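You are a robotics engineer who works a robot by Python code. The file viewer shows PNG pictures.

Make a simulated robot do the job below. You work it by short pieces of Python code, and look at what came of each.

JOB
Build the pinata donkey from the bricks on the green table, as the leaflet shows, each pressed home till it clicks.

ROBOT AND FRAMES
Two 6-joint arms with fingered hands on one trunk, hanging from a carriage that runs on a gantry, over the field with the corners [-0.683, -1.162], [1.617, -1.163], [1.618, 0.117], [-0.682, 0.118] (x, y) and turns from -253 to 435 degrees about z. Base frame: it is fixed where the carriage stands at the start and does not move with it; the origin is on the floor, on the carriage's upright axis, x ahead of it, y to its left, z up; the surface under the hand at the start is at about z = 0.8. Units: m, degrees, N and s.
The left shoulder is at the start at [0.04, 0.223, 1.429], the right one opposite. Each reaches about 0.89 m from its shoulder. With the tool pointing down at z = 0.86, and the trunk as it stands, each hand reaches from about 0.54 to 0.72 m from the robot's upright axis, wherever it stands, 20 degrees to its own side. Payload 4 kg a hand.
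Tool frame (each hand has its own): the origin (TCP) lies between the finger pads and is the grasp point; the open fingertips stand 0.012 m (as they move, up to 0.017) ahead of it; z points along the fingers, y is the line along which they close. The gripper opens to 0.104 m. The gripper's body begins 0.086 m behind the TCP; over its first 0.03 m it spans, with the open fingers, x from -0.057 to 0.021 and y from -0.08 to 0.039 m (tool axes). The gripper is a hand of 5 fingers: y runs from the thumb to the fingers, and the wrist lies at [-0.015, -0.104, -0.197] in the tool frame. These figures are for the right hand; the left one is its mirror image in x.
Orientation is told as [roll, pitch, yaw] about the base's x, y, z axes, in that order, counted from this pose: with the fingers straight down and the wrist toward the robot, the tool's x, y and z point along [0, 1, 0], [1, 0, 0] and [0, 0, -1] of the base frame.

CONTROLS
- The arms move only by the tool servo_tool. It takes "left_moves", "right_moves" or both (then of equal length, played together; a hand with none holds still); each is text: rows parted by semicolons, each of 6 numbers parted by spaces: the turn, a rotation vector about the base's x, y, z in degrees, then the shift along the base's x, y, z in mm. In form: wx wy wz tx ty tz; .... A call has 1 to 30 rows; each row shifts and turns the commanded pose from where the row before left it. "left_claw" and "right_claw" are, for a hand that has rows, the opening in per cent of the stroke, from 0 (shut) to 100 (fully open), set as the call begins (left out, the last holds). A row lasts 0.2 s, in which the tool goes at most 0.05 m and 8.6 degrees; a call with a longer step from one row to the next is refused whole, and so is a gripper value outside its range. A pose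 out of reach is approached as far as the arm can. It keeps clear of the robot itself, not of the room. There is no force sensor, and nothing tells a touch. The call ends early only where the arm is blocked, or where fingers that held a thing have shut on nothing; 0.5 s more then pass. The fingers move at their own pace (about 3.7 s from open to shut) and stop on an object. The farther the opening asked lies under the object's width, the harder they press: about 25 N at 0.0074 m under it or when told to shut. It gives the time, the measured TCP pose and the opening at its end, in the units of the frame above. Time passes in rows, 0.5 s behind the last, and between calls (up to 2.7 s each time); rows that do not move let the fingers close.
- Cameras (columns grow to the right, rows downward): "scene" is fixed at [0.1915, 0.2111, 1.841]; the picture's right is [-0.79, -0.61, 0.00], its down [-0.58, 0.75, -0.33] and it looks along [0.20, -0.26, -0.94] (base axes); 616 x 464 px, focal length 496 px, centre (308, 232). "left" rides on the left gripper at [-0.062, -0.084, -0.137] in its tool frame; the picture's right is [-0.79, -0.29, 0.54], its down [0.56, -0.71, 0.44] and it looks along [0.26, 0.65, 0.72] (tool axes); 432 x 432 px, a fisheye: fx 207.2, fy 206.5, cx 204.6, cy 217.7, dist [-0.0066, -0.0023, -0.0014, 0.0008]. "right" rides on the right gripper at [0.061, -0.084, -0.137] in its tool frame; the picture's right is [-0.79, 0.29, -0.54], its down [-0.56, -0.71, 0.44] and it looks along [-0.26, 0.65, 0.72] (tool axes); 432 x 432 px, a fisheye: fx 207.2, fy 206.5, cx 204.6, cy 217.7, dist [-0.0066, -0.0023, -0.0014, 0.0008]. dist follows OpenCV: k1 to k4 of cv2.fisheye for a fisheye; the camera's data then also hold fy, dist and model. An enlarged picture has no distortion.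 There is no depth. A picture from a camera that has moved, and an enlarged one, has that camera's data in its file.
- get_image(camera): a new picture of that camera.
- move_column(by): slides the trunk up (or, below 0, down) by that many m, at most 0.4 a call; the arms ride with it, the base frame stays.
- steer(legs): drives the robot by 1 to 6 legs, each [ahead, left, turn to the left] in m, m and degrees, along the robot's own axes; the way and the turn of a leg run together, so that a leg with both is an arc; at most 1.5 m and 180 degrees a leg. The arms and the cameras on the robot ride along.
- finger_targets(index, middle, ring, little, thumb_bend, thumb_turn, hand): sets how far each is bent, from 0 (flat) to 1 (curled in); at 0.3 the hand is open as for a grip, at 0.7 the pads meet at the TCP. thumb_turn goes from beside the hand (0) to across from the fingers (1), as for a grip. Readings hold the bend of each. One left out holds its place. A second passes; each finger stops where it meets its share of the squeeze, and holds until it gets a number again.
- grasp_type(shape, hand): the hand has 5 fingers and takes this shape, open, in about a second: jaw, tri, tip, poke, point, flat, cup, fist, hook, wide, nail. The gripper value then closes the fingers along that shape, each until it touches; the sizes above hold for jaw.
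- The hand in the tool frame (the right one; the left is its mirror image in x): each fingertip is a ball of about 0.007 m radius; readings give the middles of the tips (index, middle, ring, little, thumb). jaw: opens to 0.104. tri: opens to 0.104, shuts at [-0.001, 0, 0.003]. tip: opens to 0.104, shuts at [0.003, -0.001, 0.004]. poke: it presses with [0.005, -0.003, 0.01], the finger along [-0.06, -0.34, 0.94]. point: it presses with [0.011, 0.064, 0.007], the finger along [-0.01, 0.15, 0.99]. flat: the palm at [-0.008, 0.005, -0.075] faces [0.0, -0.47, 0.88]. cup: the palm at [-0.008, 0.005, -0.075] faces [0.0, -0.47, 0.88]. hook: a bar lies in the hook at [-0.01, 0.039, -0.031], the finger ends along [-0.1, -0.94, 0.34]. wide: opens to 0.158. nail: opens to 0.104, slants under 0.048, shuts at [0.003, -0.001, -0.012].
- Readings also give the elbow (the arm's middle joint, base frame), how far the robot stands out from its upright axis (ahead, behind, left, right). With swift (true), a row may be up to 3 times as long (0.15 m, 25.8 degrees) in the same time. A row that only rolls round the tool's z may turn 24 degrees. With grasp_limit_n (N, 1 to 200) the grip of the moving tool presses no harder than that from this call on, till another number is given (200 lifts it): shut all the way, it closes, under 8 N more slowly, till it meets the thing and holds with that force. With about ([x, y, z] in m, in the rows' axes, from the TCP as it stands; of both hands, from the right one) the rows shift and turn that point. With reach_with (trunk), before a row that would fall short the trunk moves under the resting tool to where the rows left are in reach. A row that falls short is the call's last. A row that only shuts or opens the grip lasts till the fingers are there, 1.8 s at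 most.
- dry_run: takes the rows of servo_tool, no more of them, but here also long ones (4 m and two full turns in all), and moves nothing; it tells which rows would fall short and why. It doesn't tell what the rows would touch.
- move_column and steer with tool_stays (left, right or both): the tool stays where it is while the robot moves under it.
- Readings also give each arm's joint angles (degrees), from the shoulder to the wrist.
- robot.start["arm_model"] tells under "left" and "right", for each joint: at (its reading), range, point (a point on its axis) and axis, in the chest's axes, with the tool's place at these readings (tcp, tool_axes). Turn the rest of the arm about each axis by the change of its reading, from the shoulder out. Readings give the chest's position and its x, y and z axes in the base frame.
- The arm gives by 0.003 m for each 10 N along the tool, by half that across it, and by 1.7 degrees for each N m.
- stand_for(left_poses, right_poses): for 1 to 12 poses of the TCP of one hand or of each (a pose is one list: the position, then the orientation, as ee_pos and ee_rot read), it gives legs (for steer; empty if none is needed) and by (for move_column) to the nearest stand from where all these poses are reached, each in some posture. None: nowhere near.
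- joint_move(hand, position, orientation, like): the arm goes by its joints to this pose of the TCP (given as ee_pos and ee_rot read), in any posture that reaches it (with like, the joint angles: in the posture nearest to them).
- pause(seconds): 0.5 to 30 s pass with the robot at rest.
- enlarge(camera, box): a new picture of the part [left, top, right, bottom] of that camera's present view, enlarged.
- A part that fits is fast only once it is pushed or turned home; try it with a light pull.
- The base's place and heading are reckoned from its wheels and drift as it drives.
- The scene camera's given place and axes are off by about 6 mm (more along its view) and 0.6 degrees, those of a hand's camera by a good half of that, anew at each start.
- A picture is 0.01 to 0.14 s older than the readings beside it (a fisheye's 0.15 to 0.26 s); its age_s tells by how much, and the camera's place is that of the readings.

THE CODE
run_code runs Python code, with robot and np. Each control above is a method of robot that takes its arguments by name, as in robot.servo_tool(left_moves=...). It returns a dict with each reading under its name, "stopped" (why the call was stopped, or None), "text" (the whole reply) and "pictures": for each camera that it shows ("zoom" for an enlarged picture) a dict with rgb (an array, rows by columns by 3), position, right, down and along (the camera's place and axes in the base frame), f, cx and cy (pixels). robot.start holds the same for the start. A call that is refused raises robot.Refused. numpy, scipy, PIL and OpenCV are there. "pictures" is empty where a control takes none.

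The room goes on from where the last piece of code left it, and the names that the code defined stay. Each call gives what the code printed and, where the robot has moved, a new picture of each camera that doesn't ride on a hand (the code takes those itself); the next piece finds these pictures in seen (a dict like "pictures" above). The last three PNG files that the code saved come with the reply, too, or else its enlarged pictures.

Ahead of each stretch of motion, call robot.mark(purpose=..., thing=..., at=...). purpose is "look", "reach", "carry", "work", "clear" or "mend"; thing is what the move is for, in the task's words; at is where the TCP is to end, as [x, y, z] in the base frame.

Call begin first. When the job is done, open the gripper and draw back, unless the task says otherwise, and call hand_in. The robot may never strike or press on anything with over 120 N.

Request:
begin()

```text
The code runs in /workdir/runs/start0.
clock: 0.0
left_ee_pos: [0.592, 0.4244, 1.0435]
left_ee_rot: [0.1, 0.0, 0.0]
left_gripper_width: 0.1036
left_shape: jaw
left_bend: [0.3, 0.3, 0.3, 0.3, 0.3, 0.98]
left_fingertips: [[-0.0105, 0.0575, 0.0033], [0.0097, 0.0586, 0.0036], [0.0314, 0.0592, -0.0005], [0.055, 0.0552, -0.0186], [-0.0002, -0.0589, 0.0013]]
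left_joint angles: [23.2, 23.8, 0.0, 88.6, 23.9, -74.9, -0.6]
left_elbow: [0.1907, 0.362, 1.1523]
right_ee_pos: [0.4085, -0.3096, 1.0712]
right_ee_rot: [0.1, 0.0, 0.0]
right_gripper_width: 0.1039
right_shape: jaw
right_bend: [0.3, 0.3, 0.3, 0.3, 0.3, 0.98]
right_fingertips: [[0.0107, 0.0577, 0.0027], [-0.01, 0.0592, 0.0042], [-0.0315, 0.0587, 0.0005], [-0.0551, 0.0553, -0.0177], [0.0, -0.0589, 0.0018]]
right_joint angles: [-5.9, 53.9, 0.0, 124.8, -141.4, 71.8, -151.0]
right_elbow: [0.0494, -0.5021, 1.2246]
trunk travel left (down, up): [-0.682, 0.118]
robot x, y, heading: [0.0012, 0.0006, -0.1]
stands out: [0.668, 0.094, 0.487, 0.582]
chest position: [0.0001, -0.0007, 1.4294]
chest axes: [[1.0, 0.0, 0.0], [0.0, 1.0, 0.0], [0.0, 0.0, 1.0]]
at 0 s; pictures: scene
```

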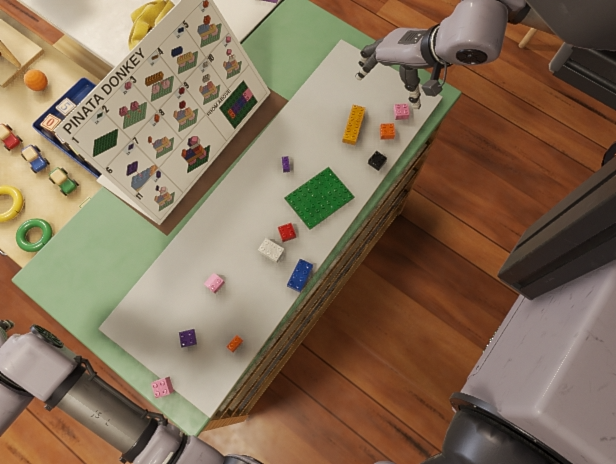

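```python
from PIL import Image
import cv2, json
print(robot.start.keys())
print(robot.start['text'])
print(robot.start['arm_model'])
def save(p,name):
    Image.fromarray(np.asarray(p['rgb']).astype(np.uint8)).save(name)
r=robot.enlarge(camera='scene',box=[45,0,285,230])
print(r['text']); 
z=r['pictures']['zoom']; print({k:(v if k!='rgb' else v.shape) for k,v in z.items()})
save(z,'a.png')
```

```text
dict_keys(['stopped', 'text', 'clock', 'left_ee_pos', 'left_ee_rot', 'left_gripper_width', 'left_shape', 'left_bend', 'left_fingertips', 'left_joint angles', 'left_elbow', 'right_ee_pos', 'right_ee_rot', 'right_gripper_width', 'right_shape', 'right_bend', 'right_fingertips', 'right_joint angles', 'right_elbow', 'trunk travel left (down, up)', 'robot x, y, heading', 'stands out', 'chest position', 'chest axes', 'pictures', 'arm_model'])
clock: 0.0
left_ee_pos: [0.592, 0.4244, 1.0435]
left_ee_rot: [0.1, 0.0, 0.0]
left_gripper_width: 0.1036
left_shape: jaw
left_bend: [0.3, 0.3, 0.3, 0.3, 0.3, 0.98]
left_fingertips: [[-0.0105, 0.0575, 0.0033], [0.0097, 0.0586, 0.0036], [0.0314, 0.0592, -0.0005], [0.055, 0.0552, -0.0186], [-0.0002, -0.0589, 0.0013]]
left_joint angles: [23.2, 23.8, 0.0, 88.6, 23.9, -74.9, -0.6]
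left_elbow: [0.1907, 0.362, 1.1523]
right_ee_pos: [0.4085, -0.3096, 1.0712]
right_ee_rot: [0.1, 0.0, 0.0]
right_gripper_width: 0.1039
right_shape: jaw
right_bend: [0.3, 0.3, 0.3, 0.3, 0.3, 0.98]
right_fingertips: [[0.0107, 0.0577, 0.0027], [-0.01, 0.0592, 0.0042], [-0.0315, 0.0587, 0.0005], [-0.0551, 0.0553, -0.0177], [0.0, -0.0589, 0.0018]]
right_joint angles: [-5.9, 53.9, 0.0, 124.8, -141.4, 71.8, -151.0]
right_elbow: [0.0494, -0.5021, 1.2246]
trunk travel left (down, up): [-0.682, 0.118]
robot x, y, heading: [0.0012, 0.0006, -0.1]
stands out: [0.668, 0.094, 0.487, 0.582]
chest position: [0.0001, -0.0007, 1.4294]
chest axes: [[1.0, 0.0, 0.0], [0.0, 1.0, 0.0], [0.0, 0.0, 1.0]]
{'left': {'at': [23.17, 23.78, 0.0, 88.57, 23.91, -74.86, -0.61], 'range': [[-66.0, 170.0], [-23.0, 147.0], [0.0, 0.0], [2.0, 144.0], [-164.0, 164.0], [-115.0, 115.0], [-172.0, 172.0]], 'point': [[0.04, 0.1524, 0.0], [0.04, 0.223, 0.0], [0.0772, 0.2646, -0.0868], [0.1917, 0.3617, -0.2776], [0.2937, 0.3749, -0.2666], [0.488, 0.4396, -0.1887], [0.5211, 0.4396, -0.2327]], 'axis': [[0.0, -1.0, 0.0], [0.9194, 0.0, 0.3934], [0.0, 0.0, 0.0], [0.1586, -0.9151, -0.3707], [-0.9281, -0.0101, -0.3723], [0.0084, -0.9999, 0.006], [-0.6017, -0.0003, 0.7987]], 'slides': [False, False, False, False, False, False, False], 'tcp': [0.5925, 0.4247, -0.386], 'tool_axes': [[0.0001, 1.0, 0.0004], [1.0, -0.0001, -0.0001], [-0.0001, 0.0004, -1.0]]}, 'right': {'at': [-5.85, 53.92, 0.0, 124.8, -141.41, 71.82, -150.95], 'range': [[-66.0, 170.0], [-23.0, 147.0], [0.0, 0.0], [2.0, 144.0], [-164.0, 164.0], [-115.0, 115.0], [-172.0, 172.0]], 'point': [[0.04, -0.1523, 0.0], [0.04, -0.223, 0.0], [0.0338, -0.3064, -0.0605], [0.0494, -0.5011, -0.2047], [0.1493, -0.4756, -0.1962], [0.3038, -0.324, -0.1619], [0.3369, -0.324, -0.2058]],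 'axis': [[0.0, -1.0, 0.0], [-0.9948, 0.0, 0.102], [0.0, 0.0, 0.0], [0.0824, -0.5889, 0.804], [0.8511, 0.4613, 0.2506], [-0.3878, 0.8742, -0.2921], [0.6018, 0.0001, -0.7986]], 'slides': [False, False, False, False, False, False, False], 'tcp': [0.4082, -0.309, -0.3591], 'tool_axes': [[0.0, 1.0, 0.0001], [1.0, 0.0, 0.0], [0.0, 0.0001, -1.0]]}}
2.02 times; it has an f, cx and cy of its own
{'position': array([0.1915, 0.2111, 1.841 ]), 'right': array([-0.7911, -0.6117,  0.    ]), 'down': array([-0.5769,  0.7461, -0.3324]), 'along': array([ 0.2033, -0.263 , -0.9431]), 'f': 1001.6, 'cx': 596.5, 'cy': 468.0, 'age_s': 0.081, 'rgb': (464, 616, 3)}
at 0 s; pictures: a.png
```

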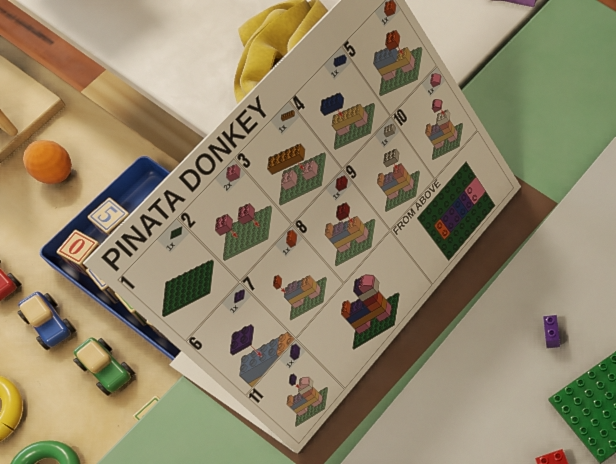

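```python
S=robot.start['pictures']['scene']
print({k:(v if k!='rgb' else v.shape) for k,v in S.items()})
def zoom(cam,box):
    return robot.enlarge(camera=cam,box=[int(b) for b in box])['pictures']['zoom']
def mosaic(box,k=6,cam='scene'):
    # picture of the box of the scene camera at k times
    x0,y0,x1,y1=box
    W=int((x1-x0)*k);H=int((y1-y0)*k)
    acc=np.zeros((H,W,3),np.float32);wt=np.zeros((H,W),np.float32)
    w=int(616/k);h=int(464/k)
    xs=np.linspace(x0,x1-w,int(np.ceil((x1-x0-w)/(w-8)))+1) if x1-x0>w else [x0]
    ys=np.linspace(y0,y1-h,int(np.ceil((y1-y0-h)/(h-8)))+1) if y1-y0>h else [y0]
    for x in xs:
        for y in ys:
            z=zoom(cam,[x,y,x+w,y+h])
            s=k*S['f']/z['f']
            M=np.array([[s,0,k*(S['cx']-x0)-s*z['cx']],[0,s,k*(S['cy']-y0)-s*z['cy']]])
            acc+=cv2.warpAffine(z['rgb'].astype(np.float32),M,(W,H),flags=cv2.INTER_LINEAR)
            wt+=cv2.warpAffine(np.ones(z['rgb'].shape[:2],np.float32),M,(W,H),flags=cv2.INTER_LINEAR)
    out=dict(position=z['position'],right=z['right'],down=z['down'],along=z['along'],f=k*S['f'],cx=k*(S['cx']-x0),cy=k*(S['cy']-y0))
    out['rgb']=(acc/np.maximum(wt,1e-3)[...,None]).clip(0,255).astype(np.uint8)
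    return out
LM=mosaic([45,0,285,230])
save(LM,'a.png')
```

```text
{'position': array([0.1915, 0.2111, 1.841 ]), 'right': array([-0.7911, -0.6117,  0.    ]), 'down': array([-0.5769,  0.7461, -0.3324]), 'along': array([ 0.2033, -0.263 , -0.9431]), 'f': 496.5, 'cx': 308.0, 'cy': 232.0, 'age_s': 0.081, 'rgb': (464, 616, 3)}
at 0 s; pictures: a.png
```

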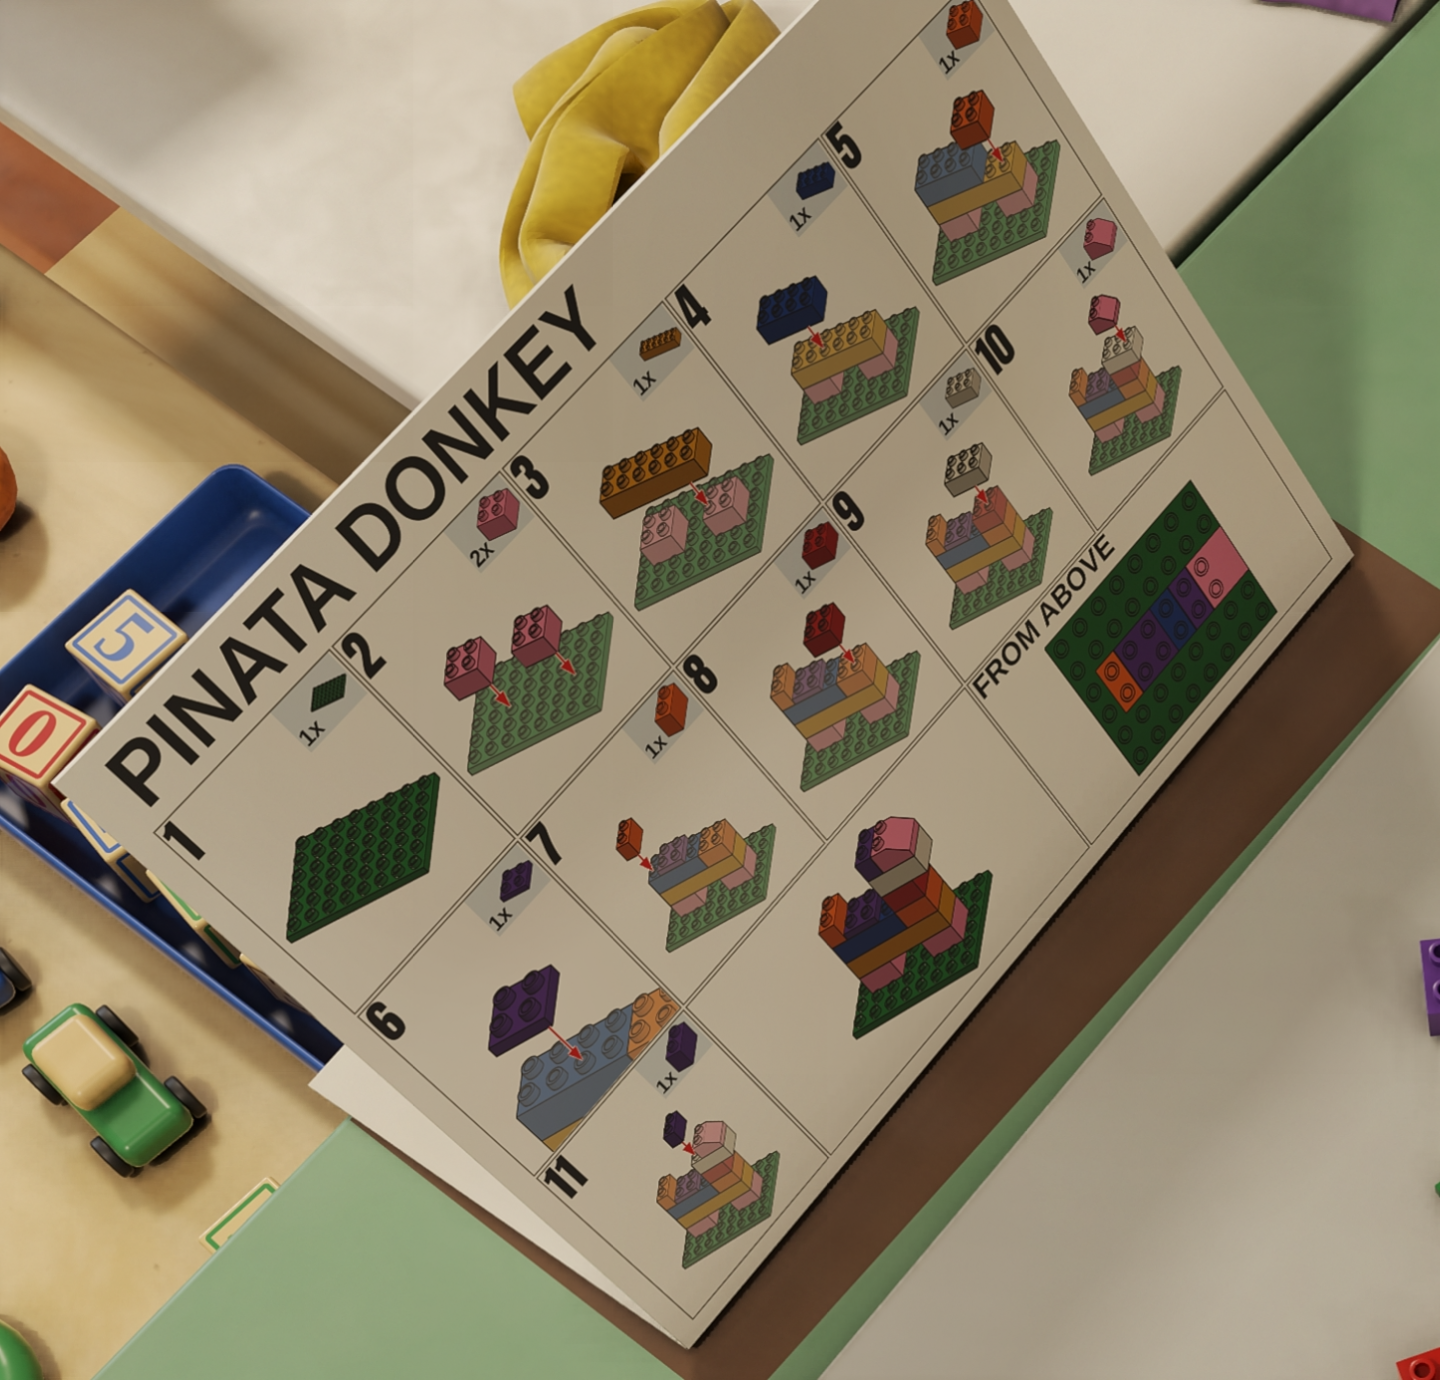

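```python
src=np.float32([[153,834],[693,1318],[1331,559],[950,2]])
# grid corners: top-left, bottom-left, bottom-right, and (approx) top-right corner computed from lines
def inter(a,b,c,d):
    l1=np.cross([*a,1],[*b,1]);l2=np.cross([*c,1],[*d,1]);p=np.cross(l1,l2);return p[:2]/p[2]
tr=inter([153,834],[820,140],[1331,559],[1102,196])
print(tr)
src[3]=tr
W=3000;H=2000
dst=np.float32([[0,0],[0,H],[W,H],[W,0]])
Hm=cv2.getPerspectiveTransform(src,dst)
R=cv2.warpPerspective(LM['rgb'],Hm,(W,H),flags=cv2.INTER_CUBIC)
R=(255*(R/255.*1.3).clip(0,1)**0.7).astype(np.uint8)
Image.fromarray(R[0:670,0:1800]).save('a.png')
Image.fromarray(R[0:1340,1800:3000]).save('b.png')
Image.fromarray(R[660:1340,0:1800]).save('c.png')
```

```text
[968.92148302 -14.94978893]
at 0 s; pictures: a.png, b.png, c.png
```

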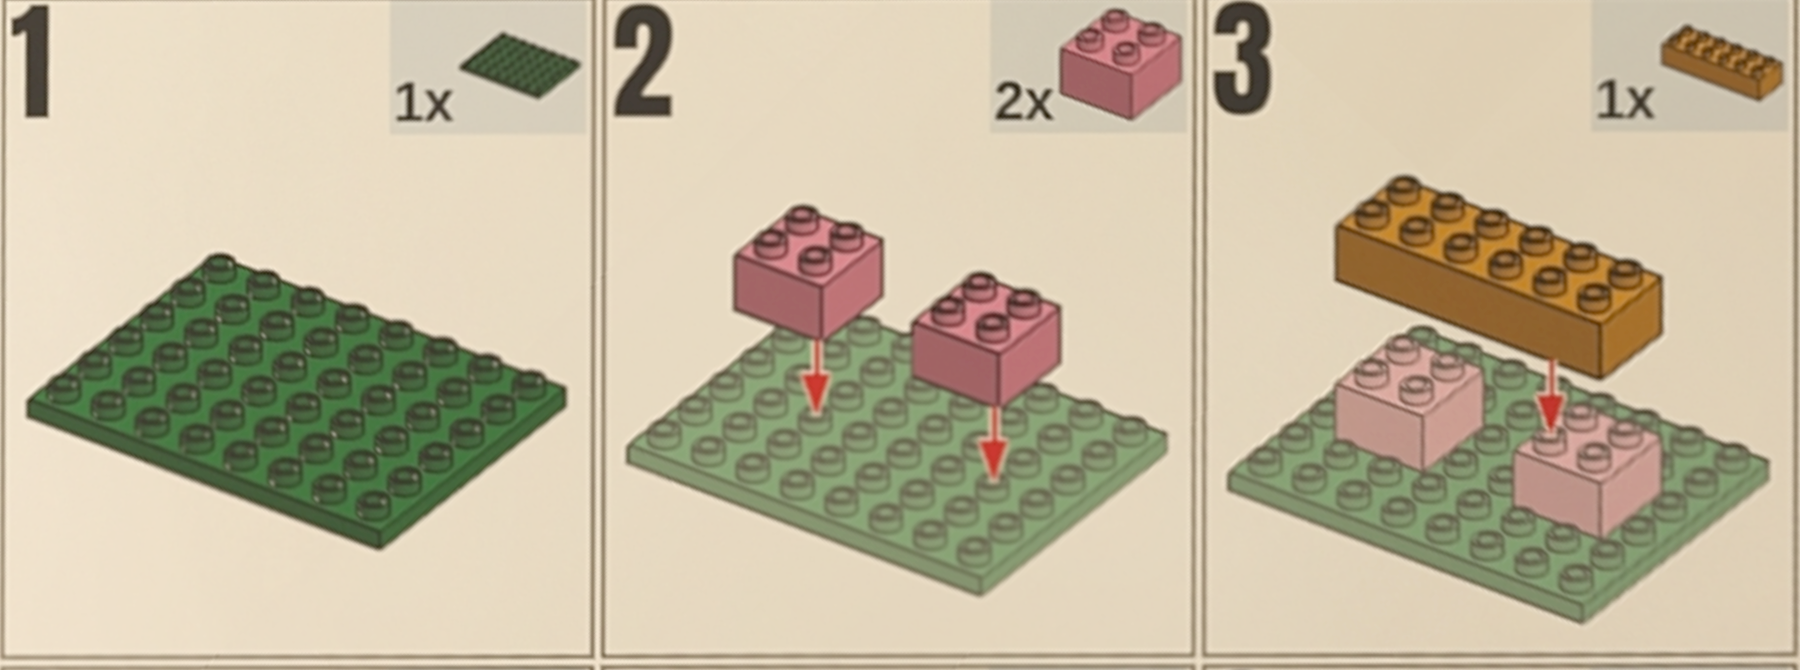

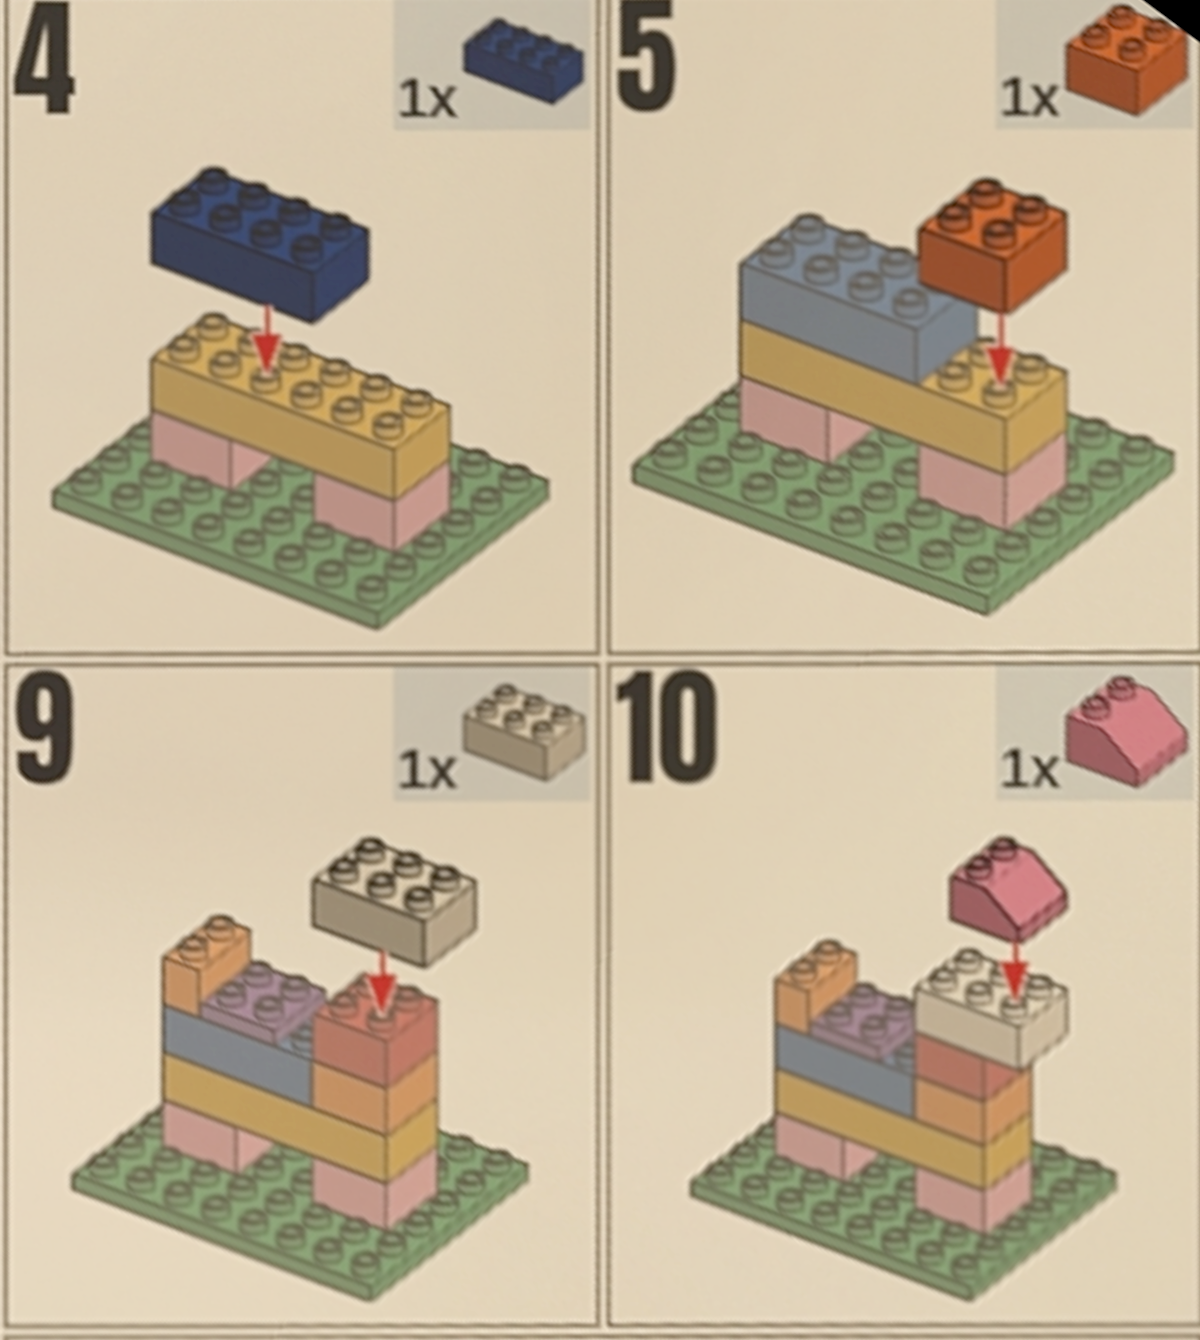

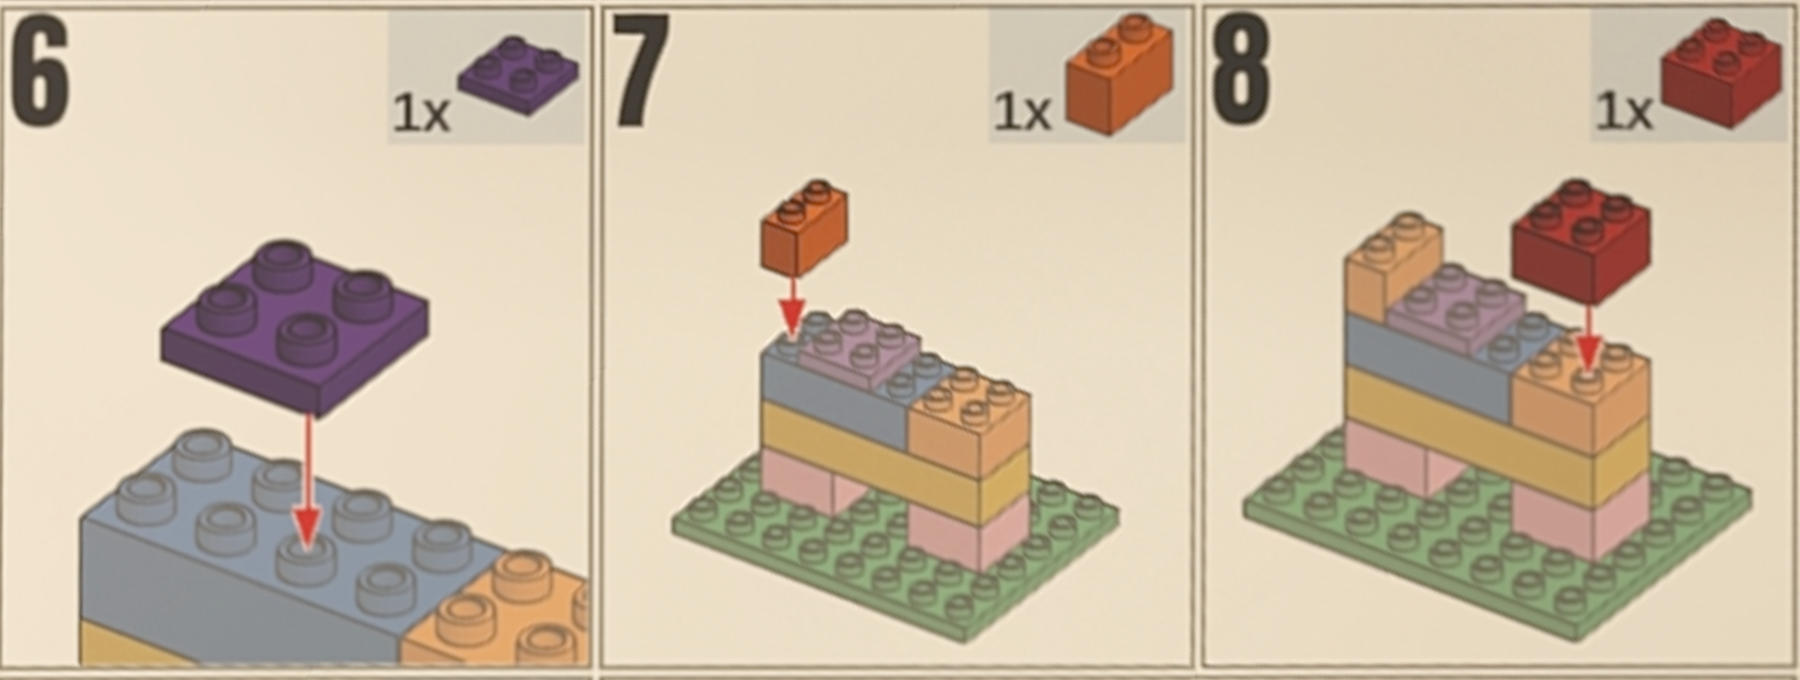

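```python
Image.fromarray(R[1330:2000,0:1800]).save('a.png')
Image.fromarray(R[1330:2000,1800:3000]).save('b.png')
TM=mosaic([135,85,435,410])
save(TM,'c.png')
```

```text
at 0 s; pictures: a.png, b.png, c.png
```

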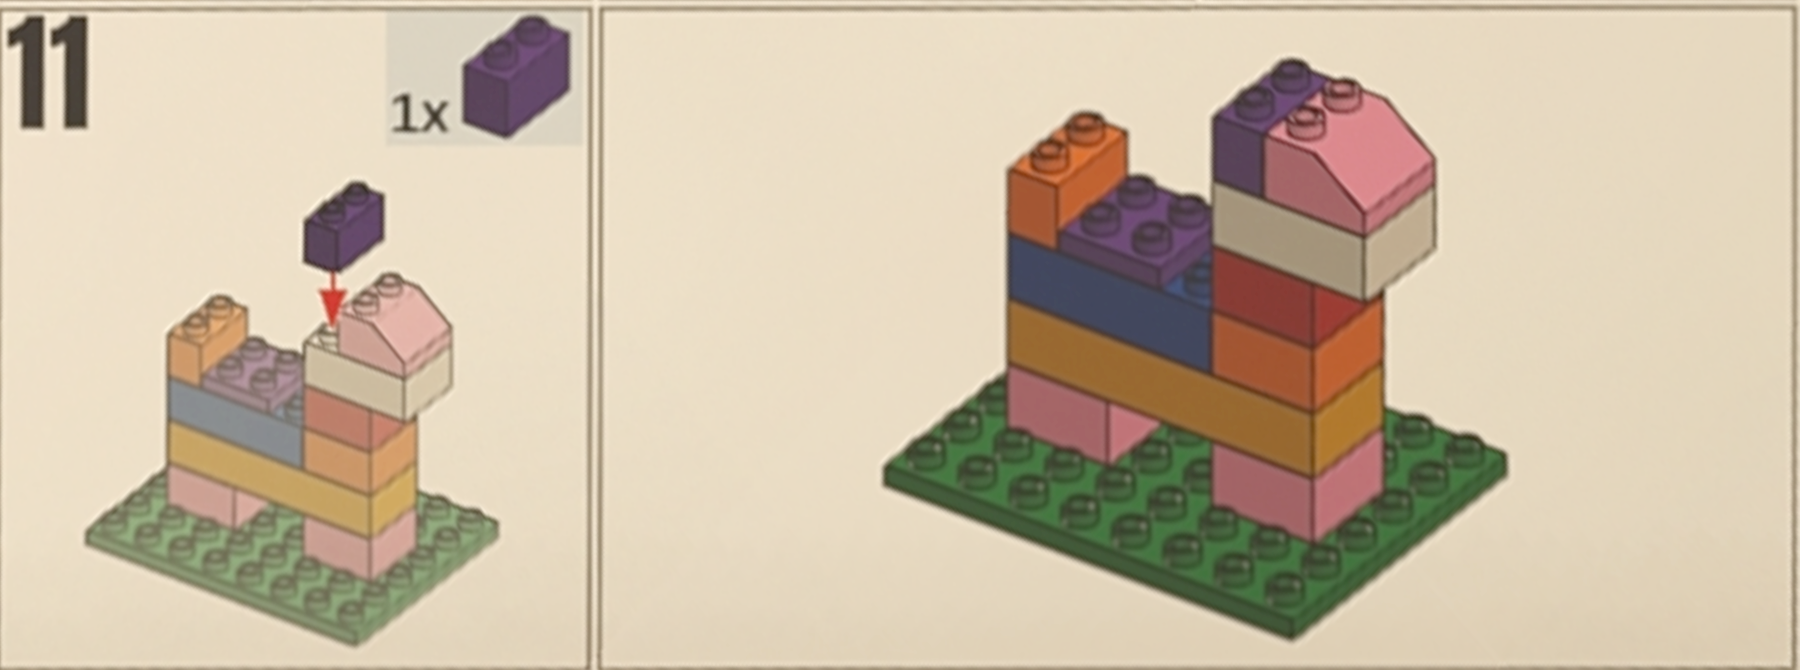

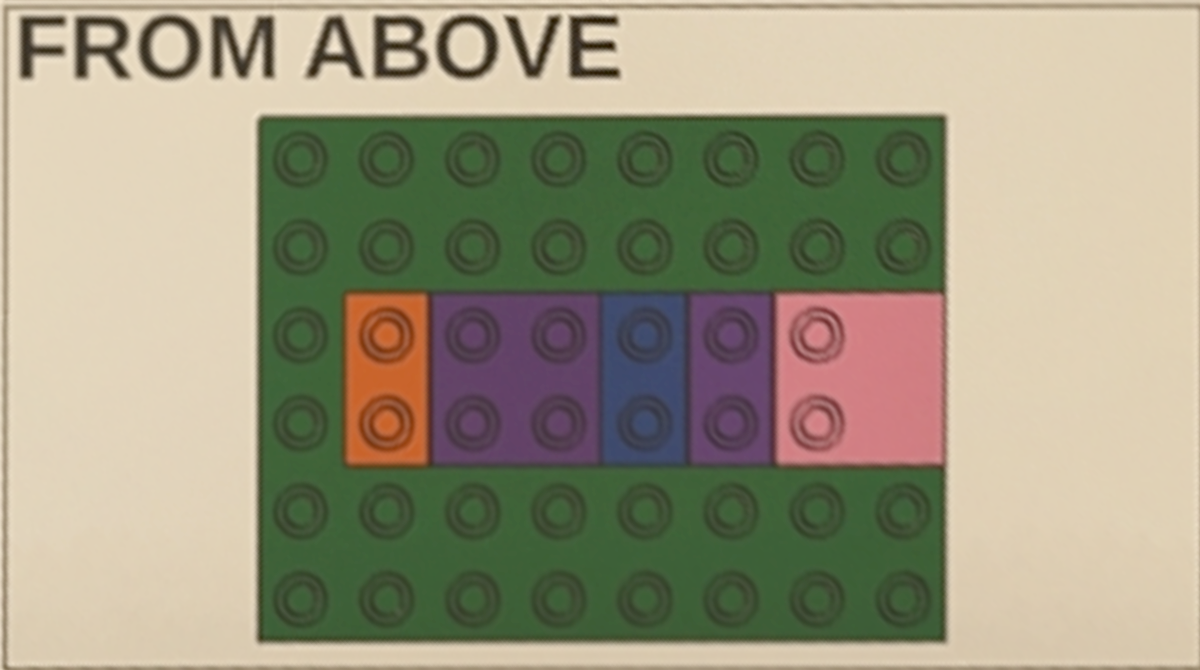

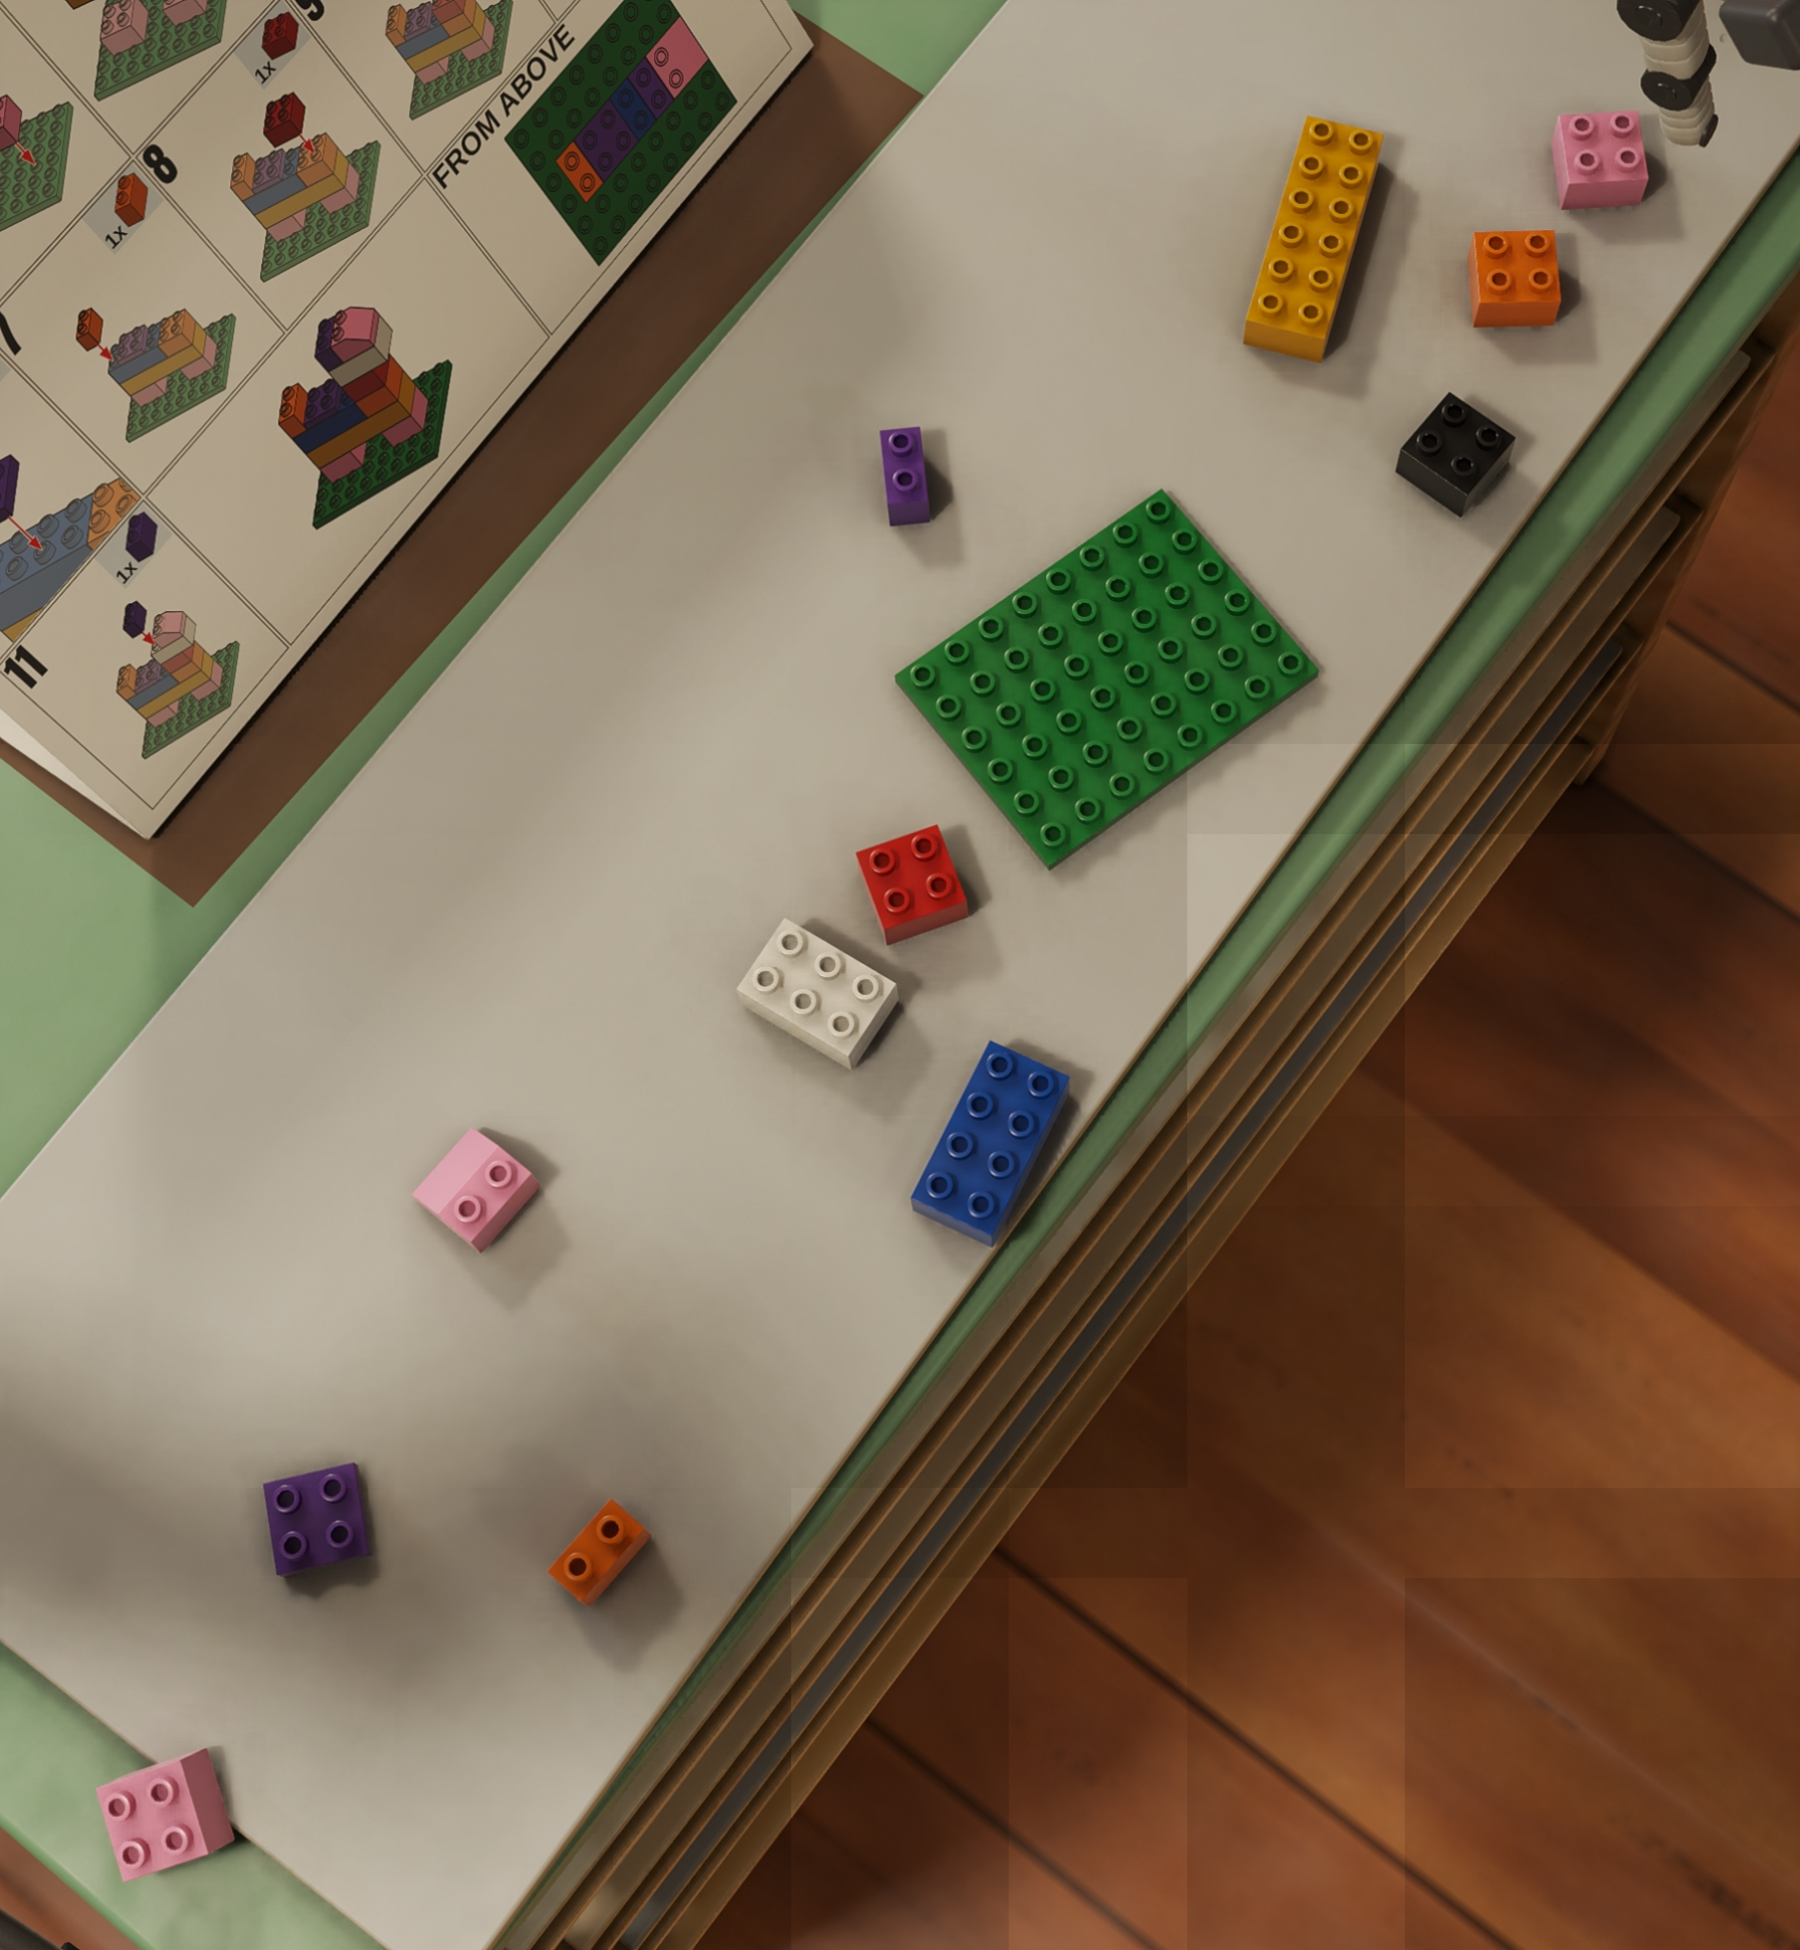

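```python
L0=robot.get_image(camera='left')['pictures']['left']
R0=robot.get_image(camera='right')['pictures']['right']
for p in (L0,R0): print({k:(v if k!='rgb' else v.shape) for k,v in p.items()})
Image.fromarray(np.hstack([cv2.resize(p['rgb'],None,fx=2,fy=2,interpolation=cv2.INTER_CUBIC) for p in (L0,R0)])).save('a.png')
def ray(p,u,v):
    x=(u-p['cx'])/p['f'];y=(v-p['cy'])/p.get('fy',p['f'])
    if p.get('dist') is not None and 'fish' in str(p.get('model','')):
        td=np.hypot(x,y);t=td;k=p['dist']
        for _ in range(10): t=td/(1+k[0]*t**2+k[1]*t**4+k[2]*t**6+k[3]*t**8)
        d=np.array([x/td*np.sin(t),y/td*np.sin(t),np.cos(t)])
    else: d=np.array([x,y,1.])
    d=d[0]*np.array(p['right'])+d[1]*np.array(p['down'])+d[2]*np.array(p['along'])
    return d/np.linalg.norm(d)
def onz(p,u,v,z):
    d=ray(p,u,v);o=np.array(p['position']);return o+d*(z-o[2])/d[2]
for z in (0.8,0.81,0.82):
    P=[onz(TM,*q,z) for q in [(922,674),(1158,509),(1290,662),(1052,834)]]
    print(z,np.round(P,4),[np.linalg.norm(P[i]-P[(i+1)%4])/n for i,n in enumerate([7,5,7,5])])
```

```text
{'position': array([0.5087, 0.3632, 1.1794]), 'right': array([-0.2886, -0.7884, -0.5432]), 'down': array([-0.7068,  0.5581, -0.4346]), 'along': array([ 0.6459,  0.2585, -0.7184]), 'f': 207.2, 'cx': 204.6, 'cy': 217.7, 'fy': 206.5, 'dist': array([-0.0066, -0.0023, -0.0014,  0.0008]), 'model': 'fisheye', 'age_s': 0.155, 'rgb': (432, 432, 3)}
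{'position': array([ 0.3245, -0.2469,  1.2077]), 'right': array([ 0.2883, -0.7888,  0.5429]), 'down': array([-0.7071, -0.5576, -0.4348]), 'along': array([ 0.6457, -0.2585, -0.7185]), 'f': 207.2, 'cx': 204.6, 'cy': 217.7, 'fy': 206.5, 'dist': array([-0.0066, -0.0023, -0.0014,  0.0008]), 'model': 'fisheye', 'age_s': 0.207, 'rgb': (432, 432, 3)}
0.8 [[ 0.502  -0.1185  0.8   ]
 [ 0.4729 -0.2289  0.8   ]
 [ 0.3943 -0.208   0.8   ]
 [ 0.4234 -0.0974  0.8   ]] [np.float64(0.016312911662855166), np.float64(0.016253127630214574), np.float64(0.016342418506796498), np.float64(0.016284203483839407)]
0.81 [[ 0.499  -0.1154  0.81  ]
 [ 0.4702 -0.2247  0.81  ]
 [ 0.3924 -0.204   0.81  ]
 [ 0.4211 -0.0944  0.81  ]] [np.float64(0.016156207420176434), np.float64(0.016096997681797513), np.float64(0.016185430817009797), np.float64(0.016127775016175232)]
0.82 [[ 0.496  -0.1122  0.82  ]
 [ 0.4675 -0.2205  0.82  ]
 [ 0.3904 -0.2     0.82  ]
 [ 0.4189 -0.0915  0.82  ]] [np.float64(0.015999503177497716), np.float64(0.01594086773338048), np.float64(0.016028443127223076), np.float64(0.015971346548511085)]
at 0 s; pictures: a.png
```

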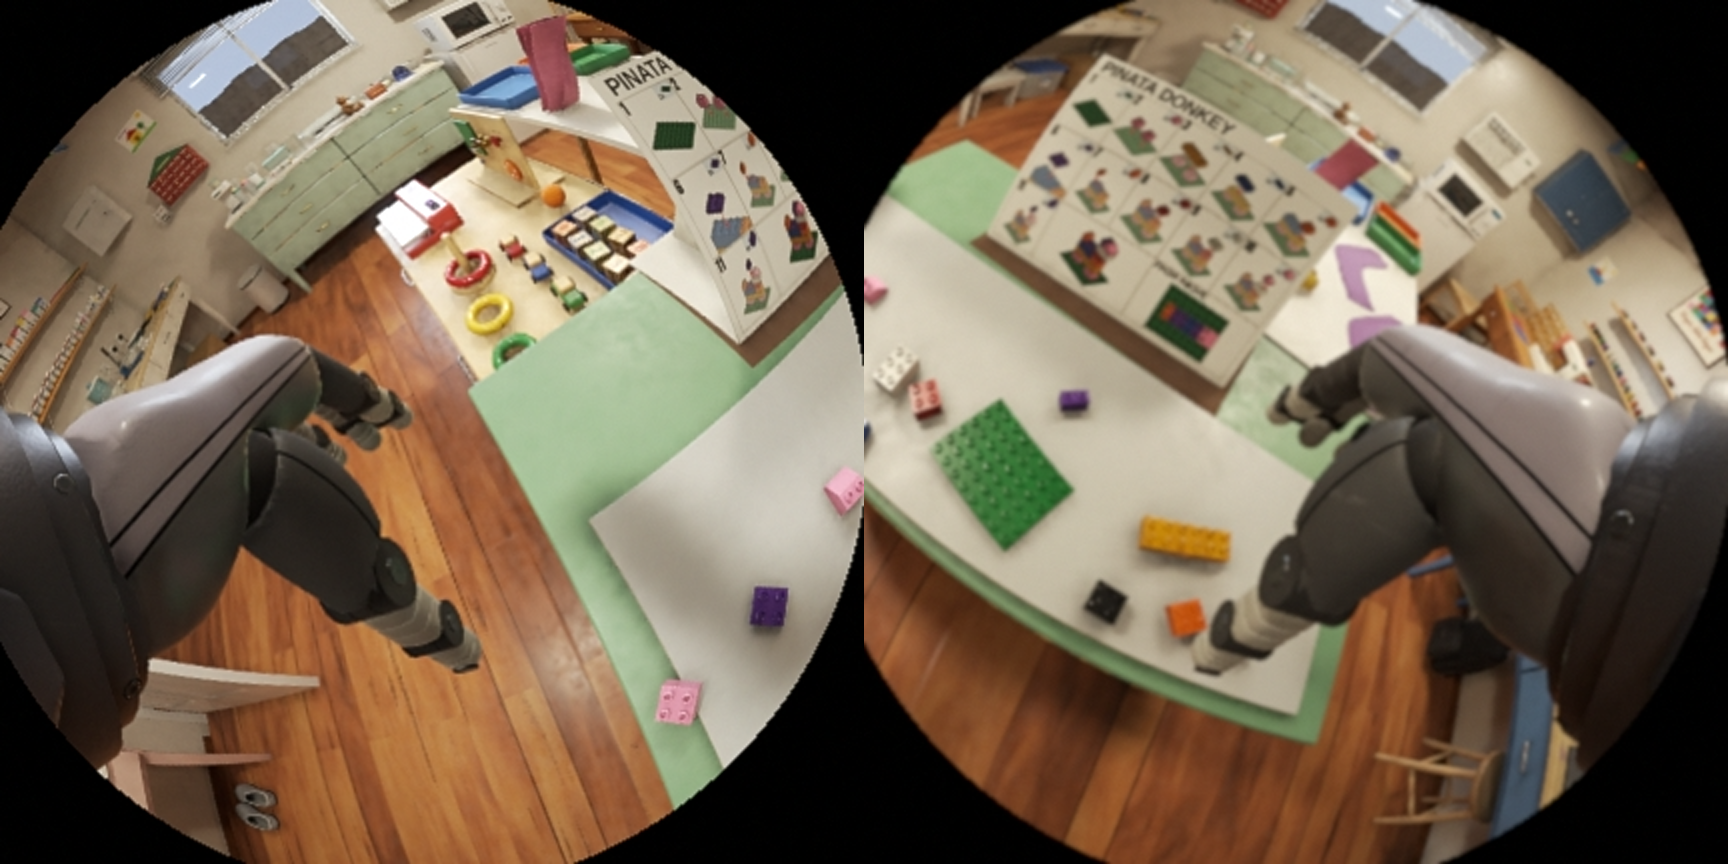

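```python
z1=zoom('left',[305,315,377,387])
z2=zoom('left',[348,268,420,340])
z3=zoom('right',[30,195,110,275])
z4=zoom('right',[108,245,188,325])
for p in (z1,z2,z3,z4): print({k:(v if k!='rgb' else v.shape) for k,v in p.items()})
up=lambda a,k=2: cv2.resize(a,None,fx=k,fy=k,interpolation=cv2.INTER_CUBIC)
Image.fromarray(np.vstack([np.hstack([up(z1['rgb']),up(z2['rgb'])]),np.hstack([up(z3['rgb']),up(z4['rgb'])])])).save('a.png')
import sys,scipy,os
print(sys.version,scipy.__version__,cv2.__version__,os.cpu_count())
```

```text
{'position': array([0.5087, 0.3632, 1.1794]), 'right': array([-0.2886, -0.7884, -0.5432]), 'down': array([-0.7068,  0.5581, -0.4346]), 'along': array([ 0.6459,  0.2585, -0.7184]), 'f': 273.0, 'cx': -153.6, 'cy': -153.6, 'age_s': 0.155, 'rgb': (432, 432, 3)}
{'position': array([0.5087, 0.3632, 1.1794]), 'right': array([-0.2886, -0.7884, -0.5432]), 'down': array([-0.7068,  0.5581, -0.4346]), 'along': array([ 0.6459,  0.2585, -0.7184]), 'f': 234.4, 'cx': -70.8, 'cy': -70.8, 'age_s': 0.155, 'rgb': (432, 432, 3)}
{'position': array([ 0.3245, -0.2469,  1.2077]), 'right': array([ 0.2883, -0.7888,  0.5429]), 'down': array([-0.7071, -0.5576, -0.4348]), 'along': array([ 0.6457, -0.2585, -0.7185]), 'f': 628.4, 'cx': 741.8, 'cy': 140.5, 'age_s': 0.207, 'rgb': (432, 432, 3)}
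{'position': array([ 0.3245, -0.2469,  1.2077]), 'right': array([ 0.2883, -0.7888,  0.5429]), 'down': array([-0.7071, -0.5576, -0.4348]), 'along': array([ 0.6457, -0.2585, -0.7185]), 'f': 873.6, 'cx': 497.1, 'cy': -116.4, 'age_s': 0.207, 'rgb': (432, 432, 3)}
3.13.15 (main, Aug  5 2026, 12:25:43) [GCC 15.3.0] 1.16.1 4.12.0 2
at 0 s; pictures: a.png
```

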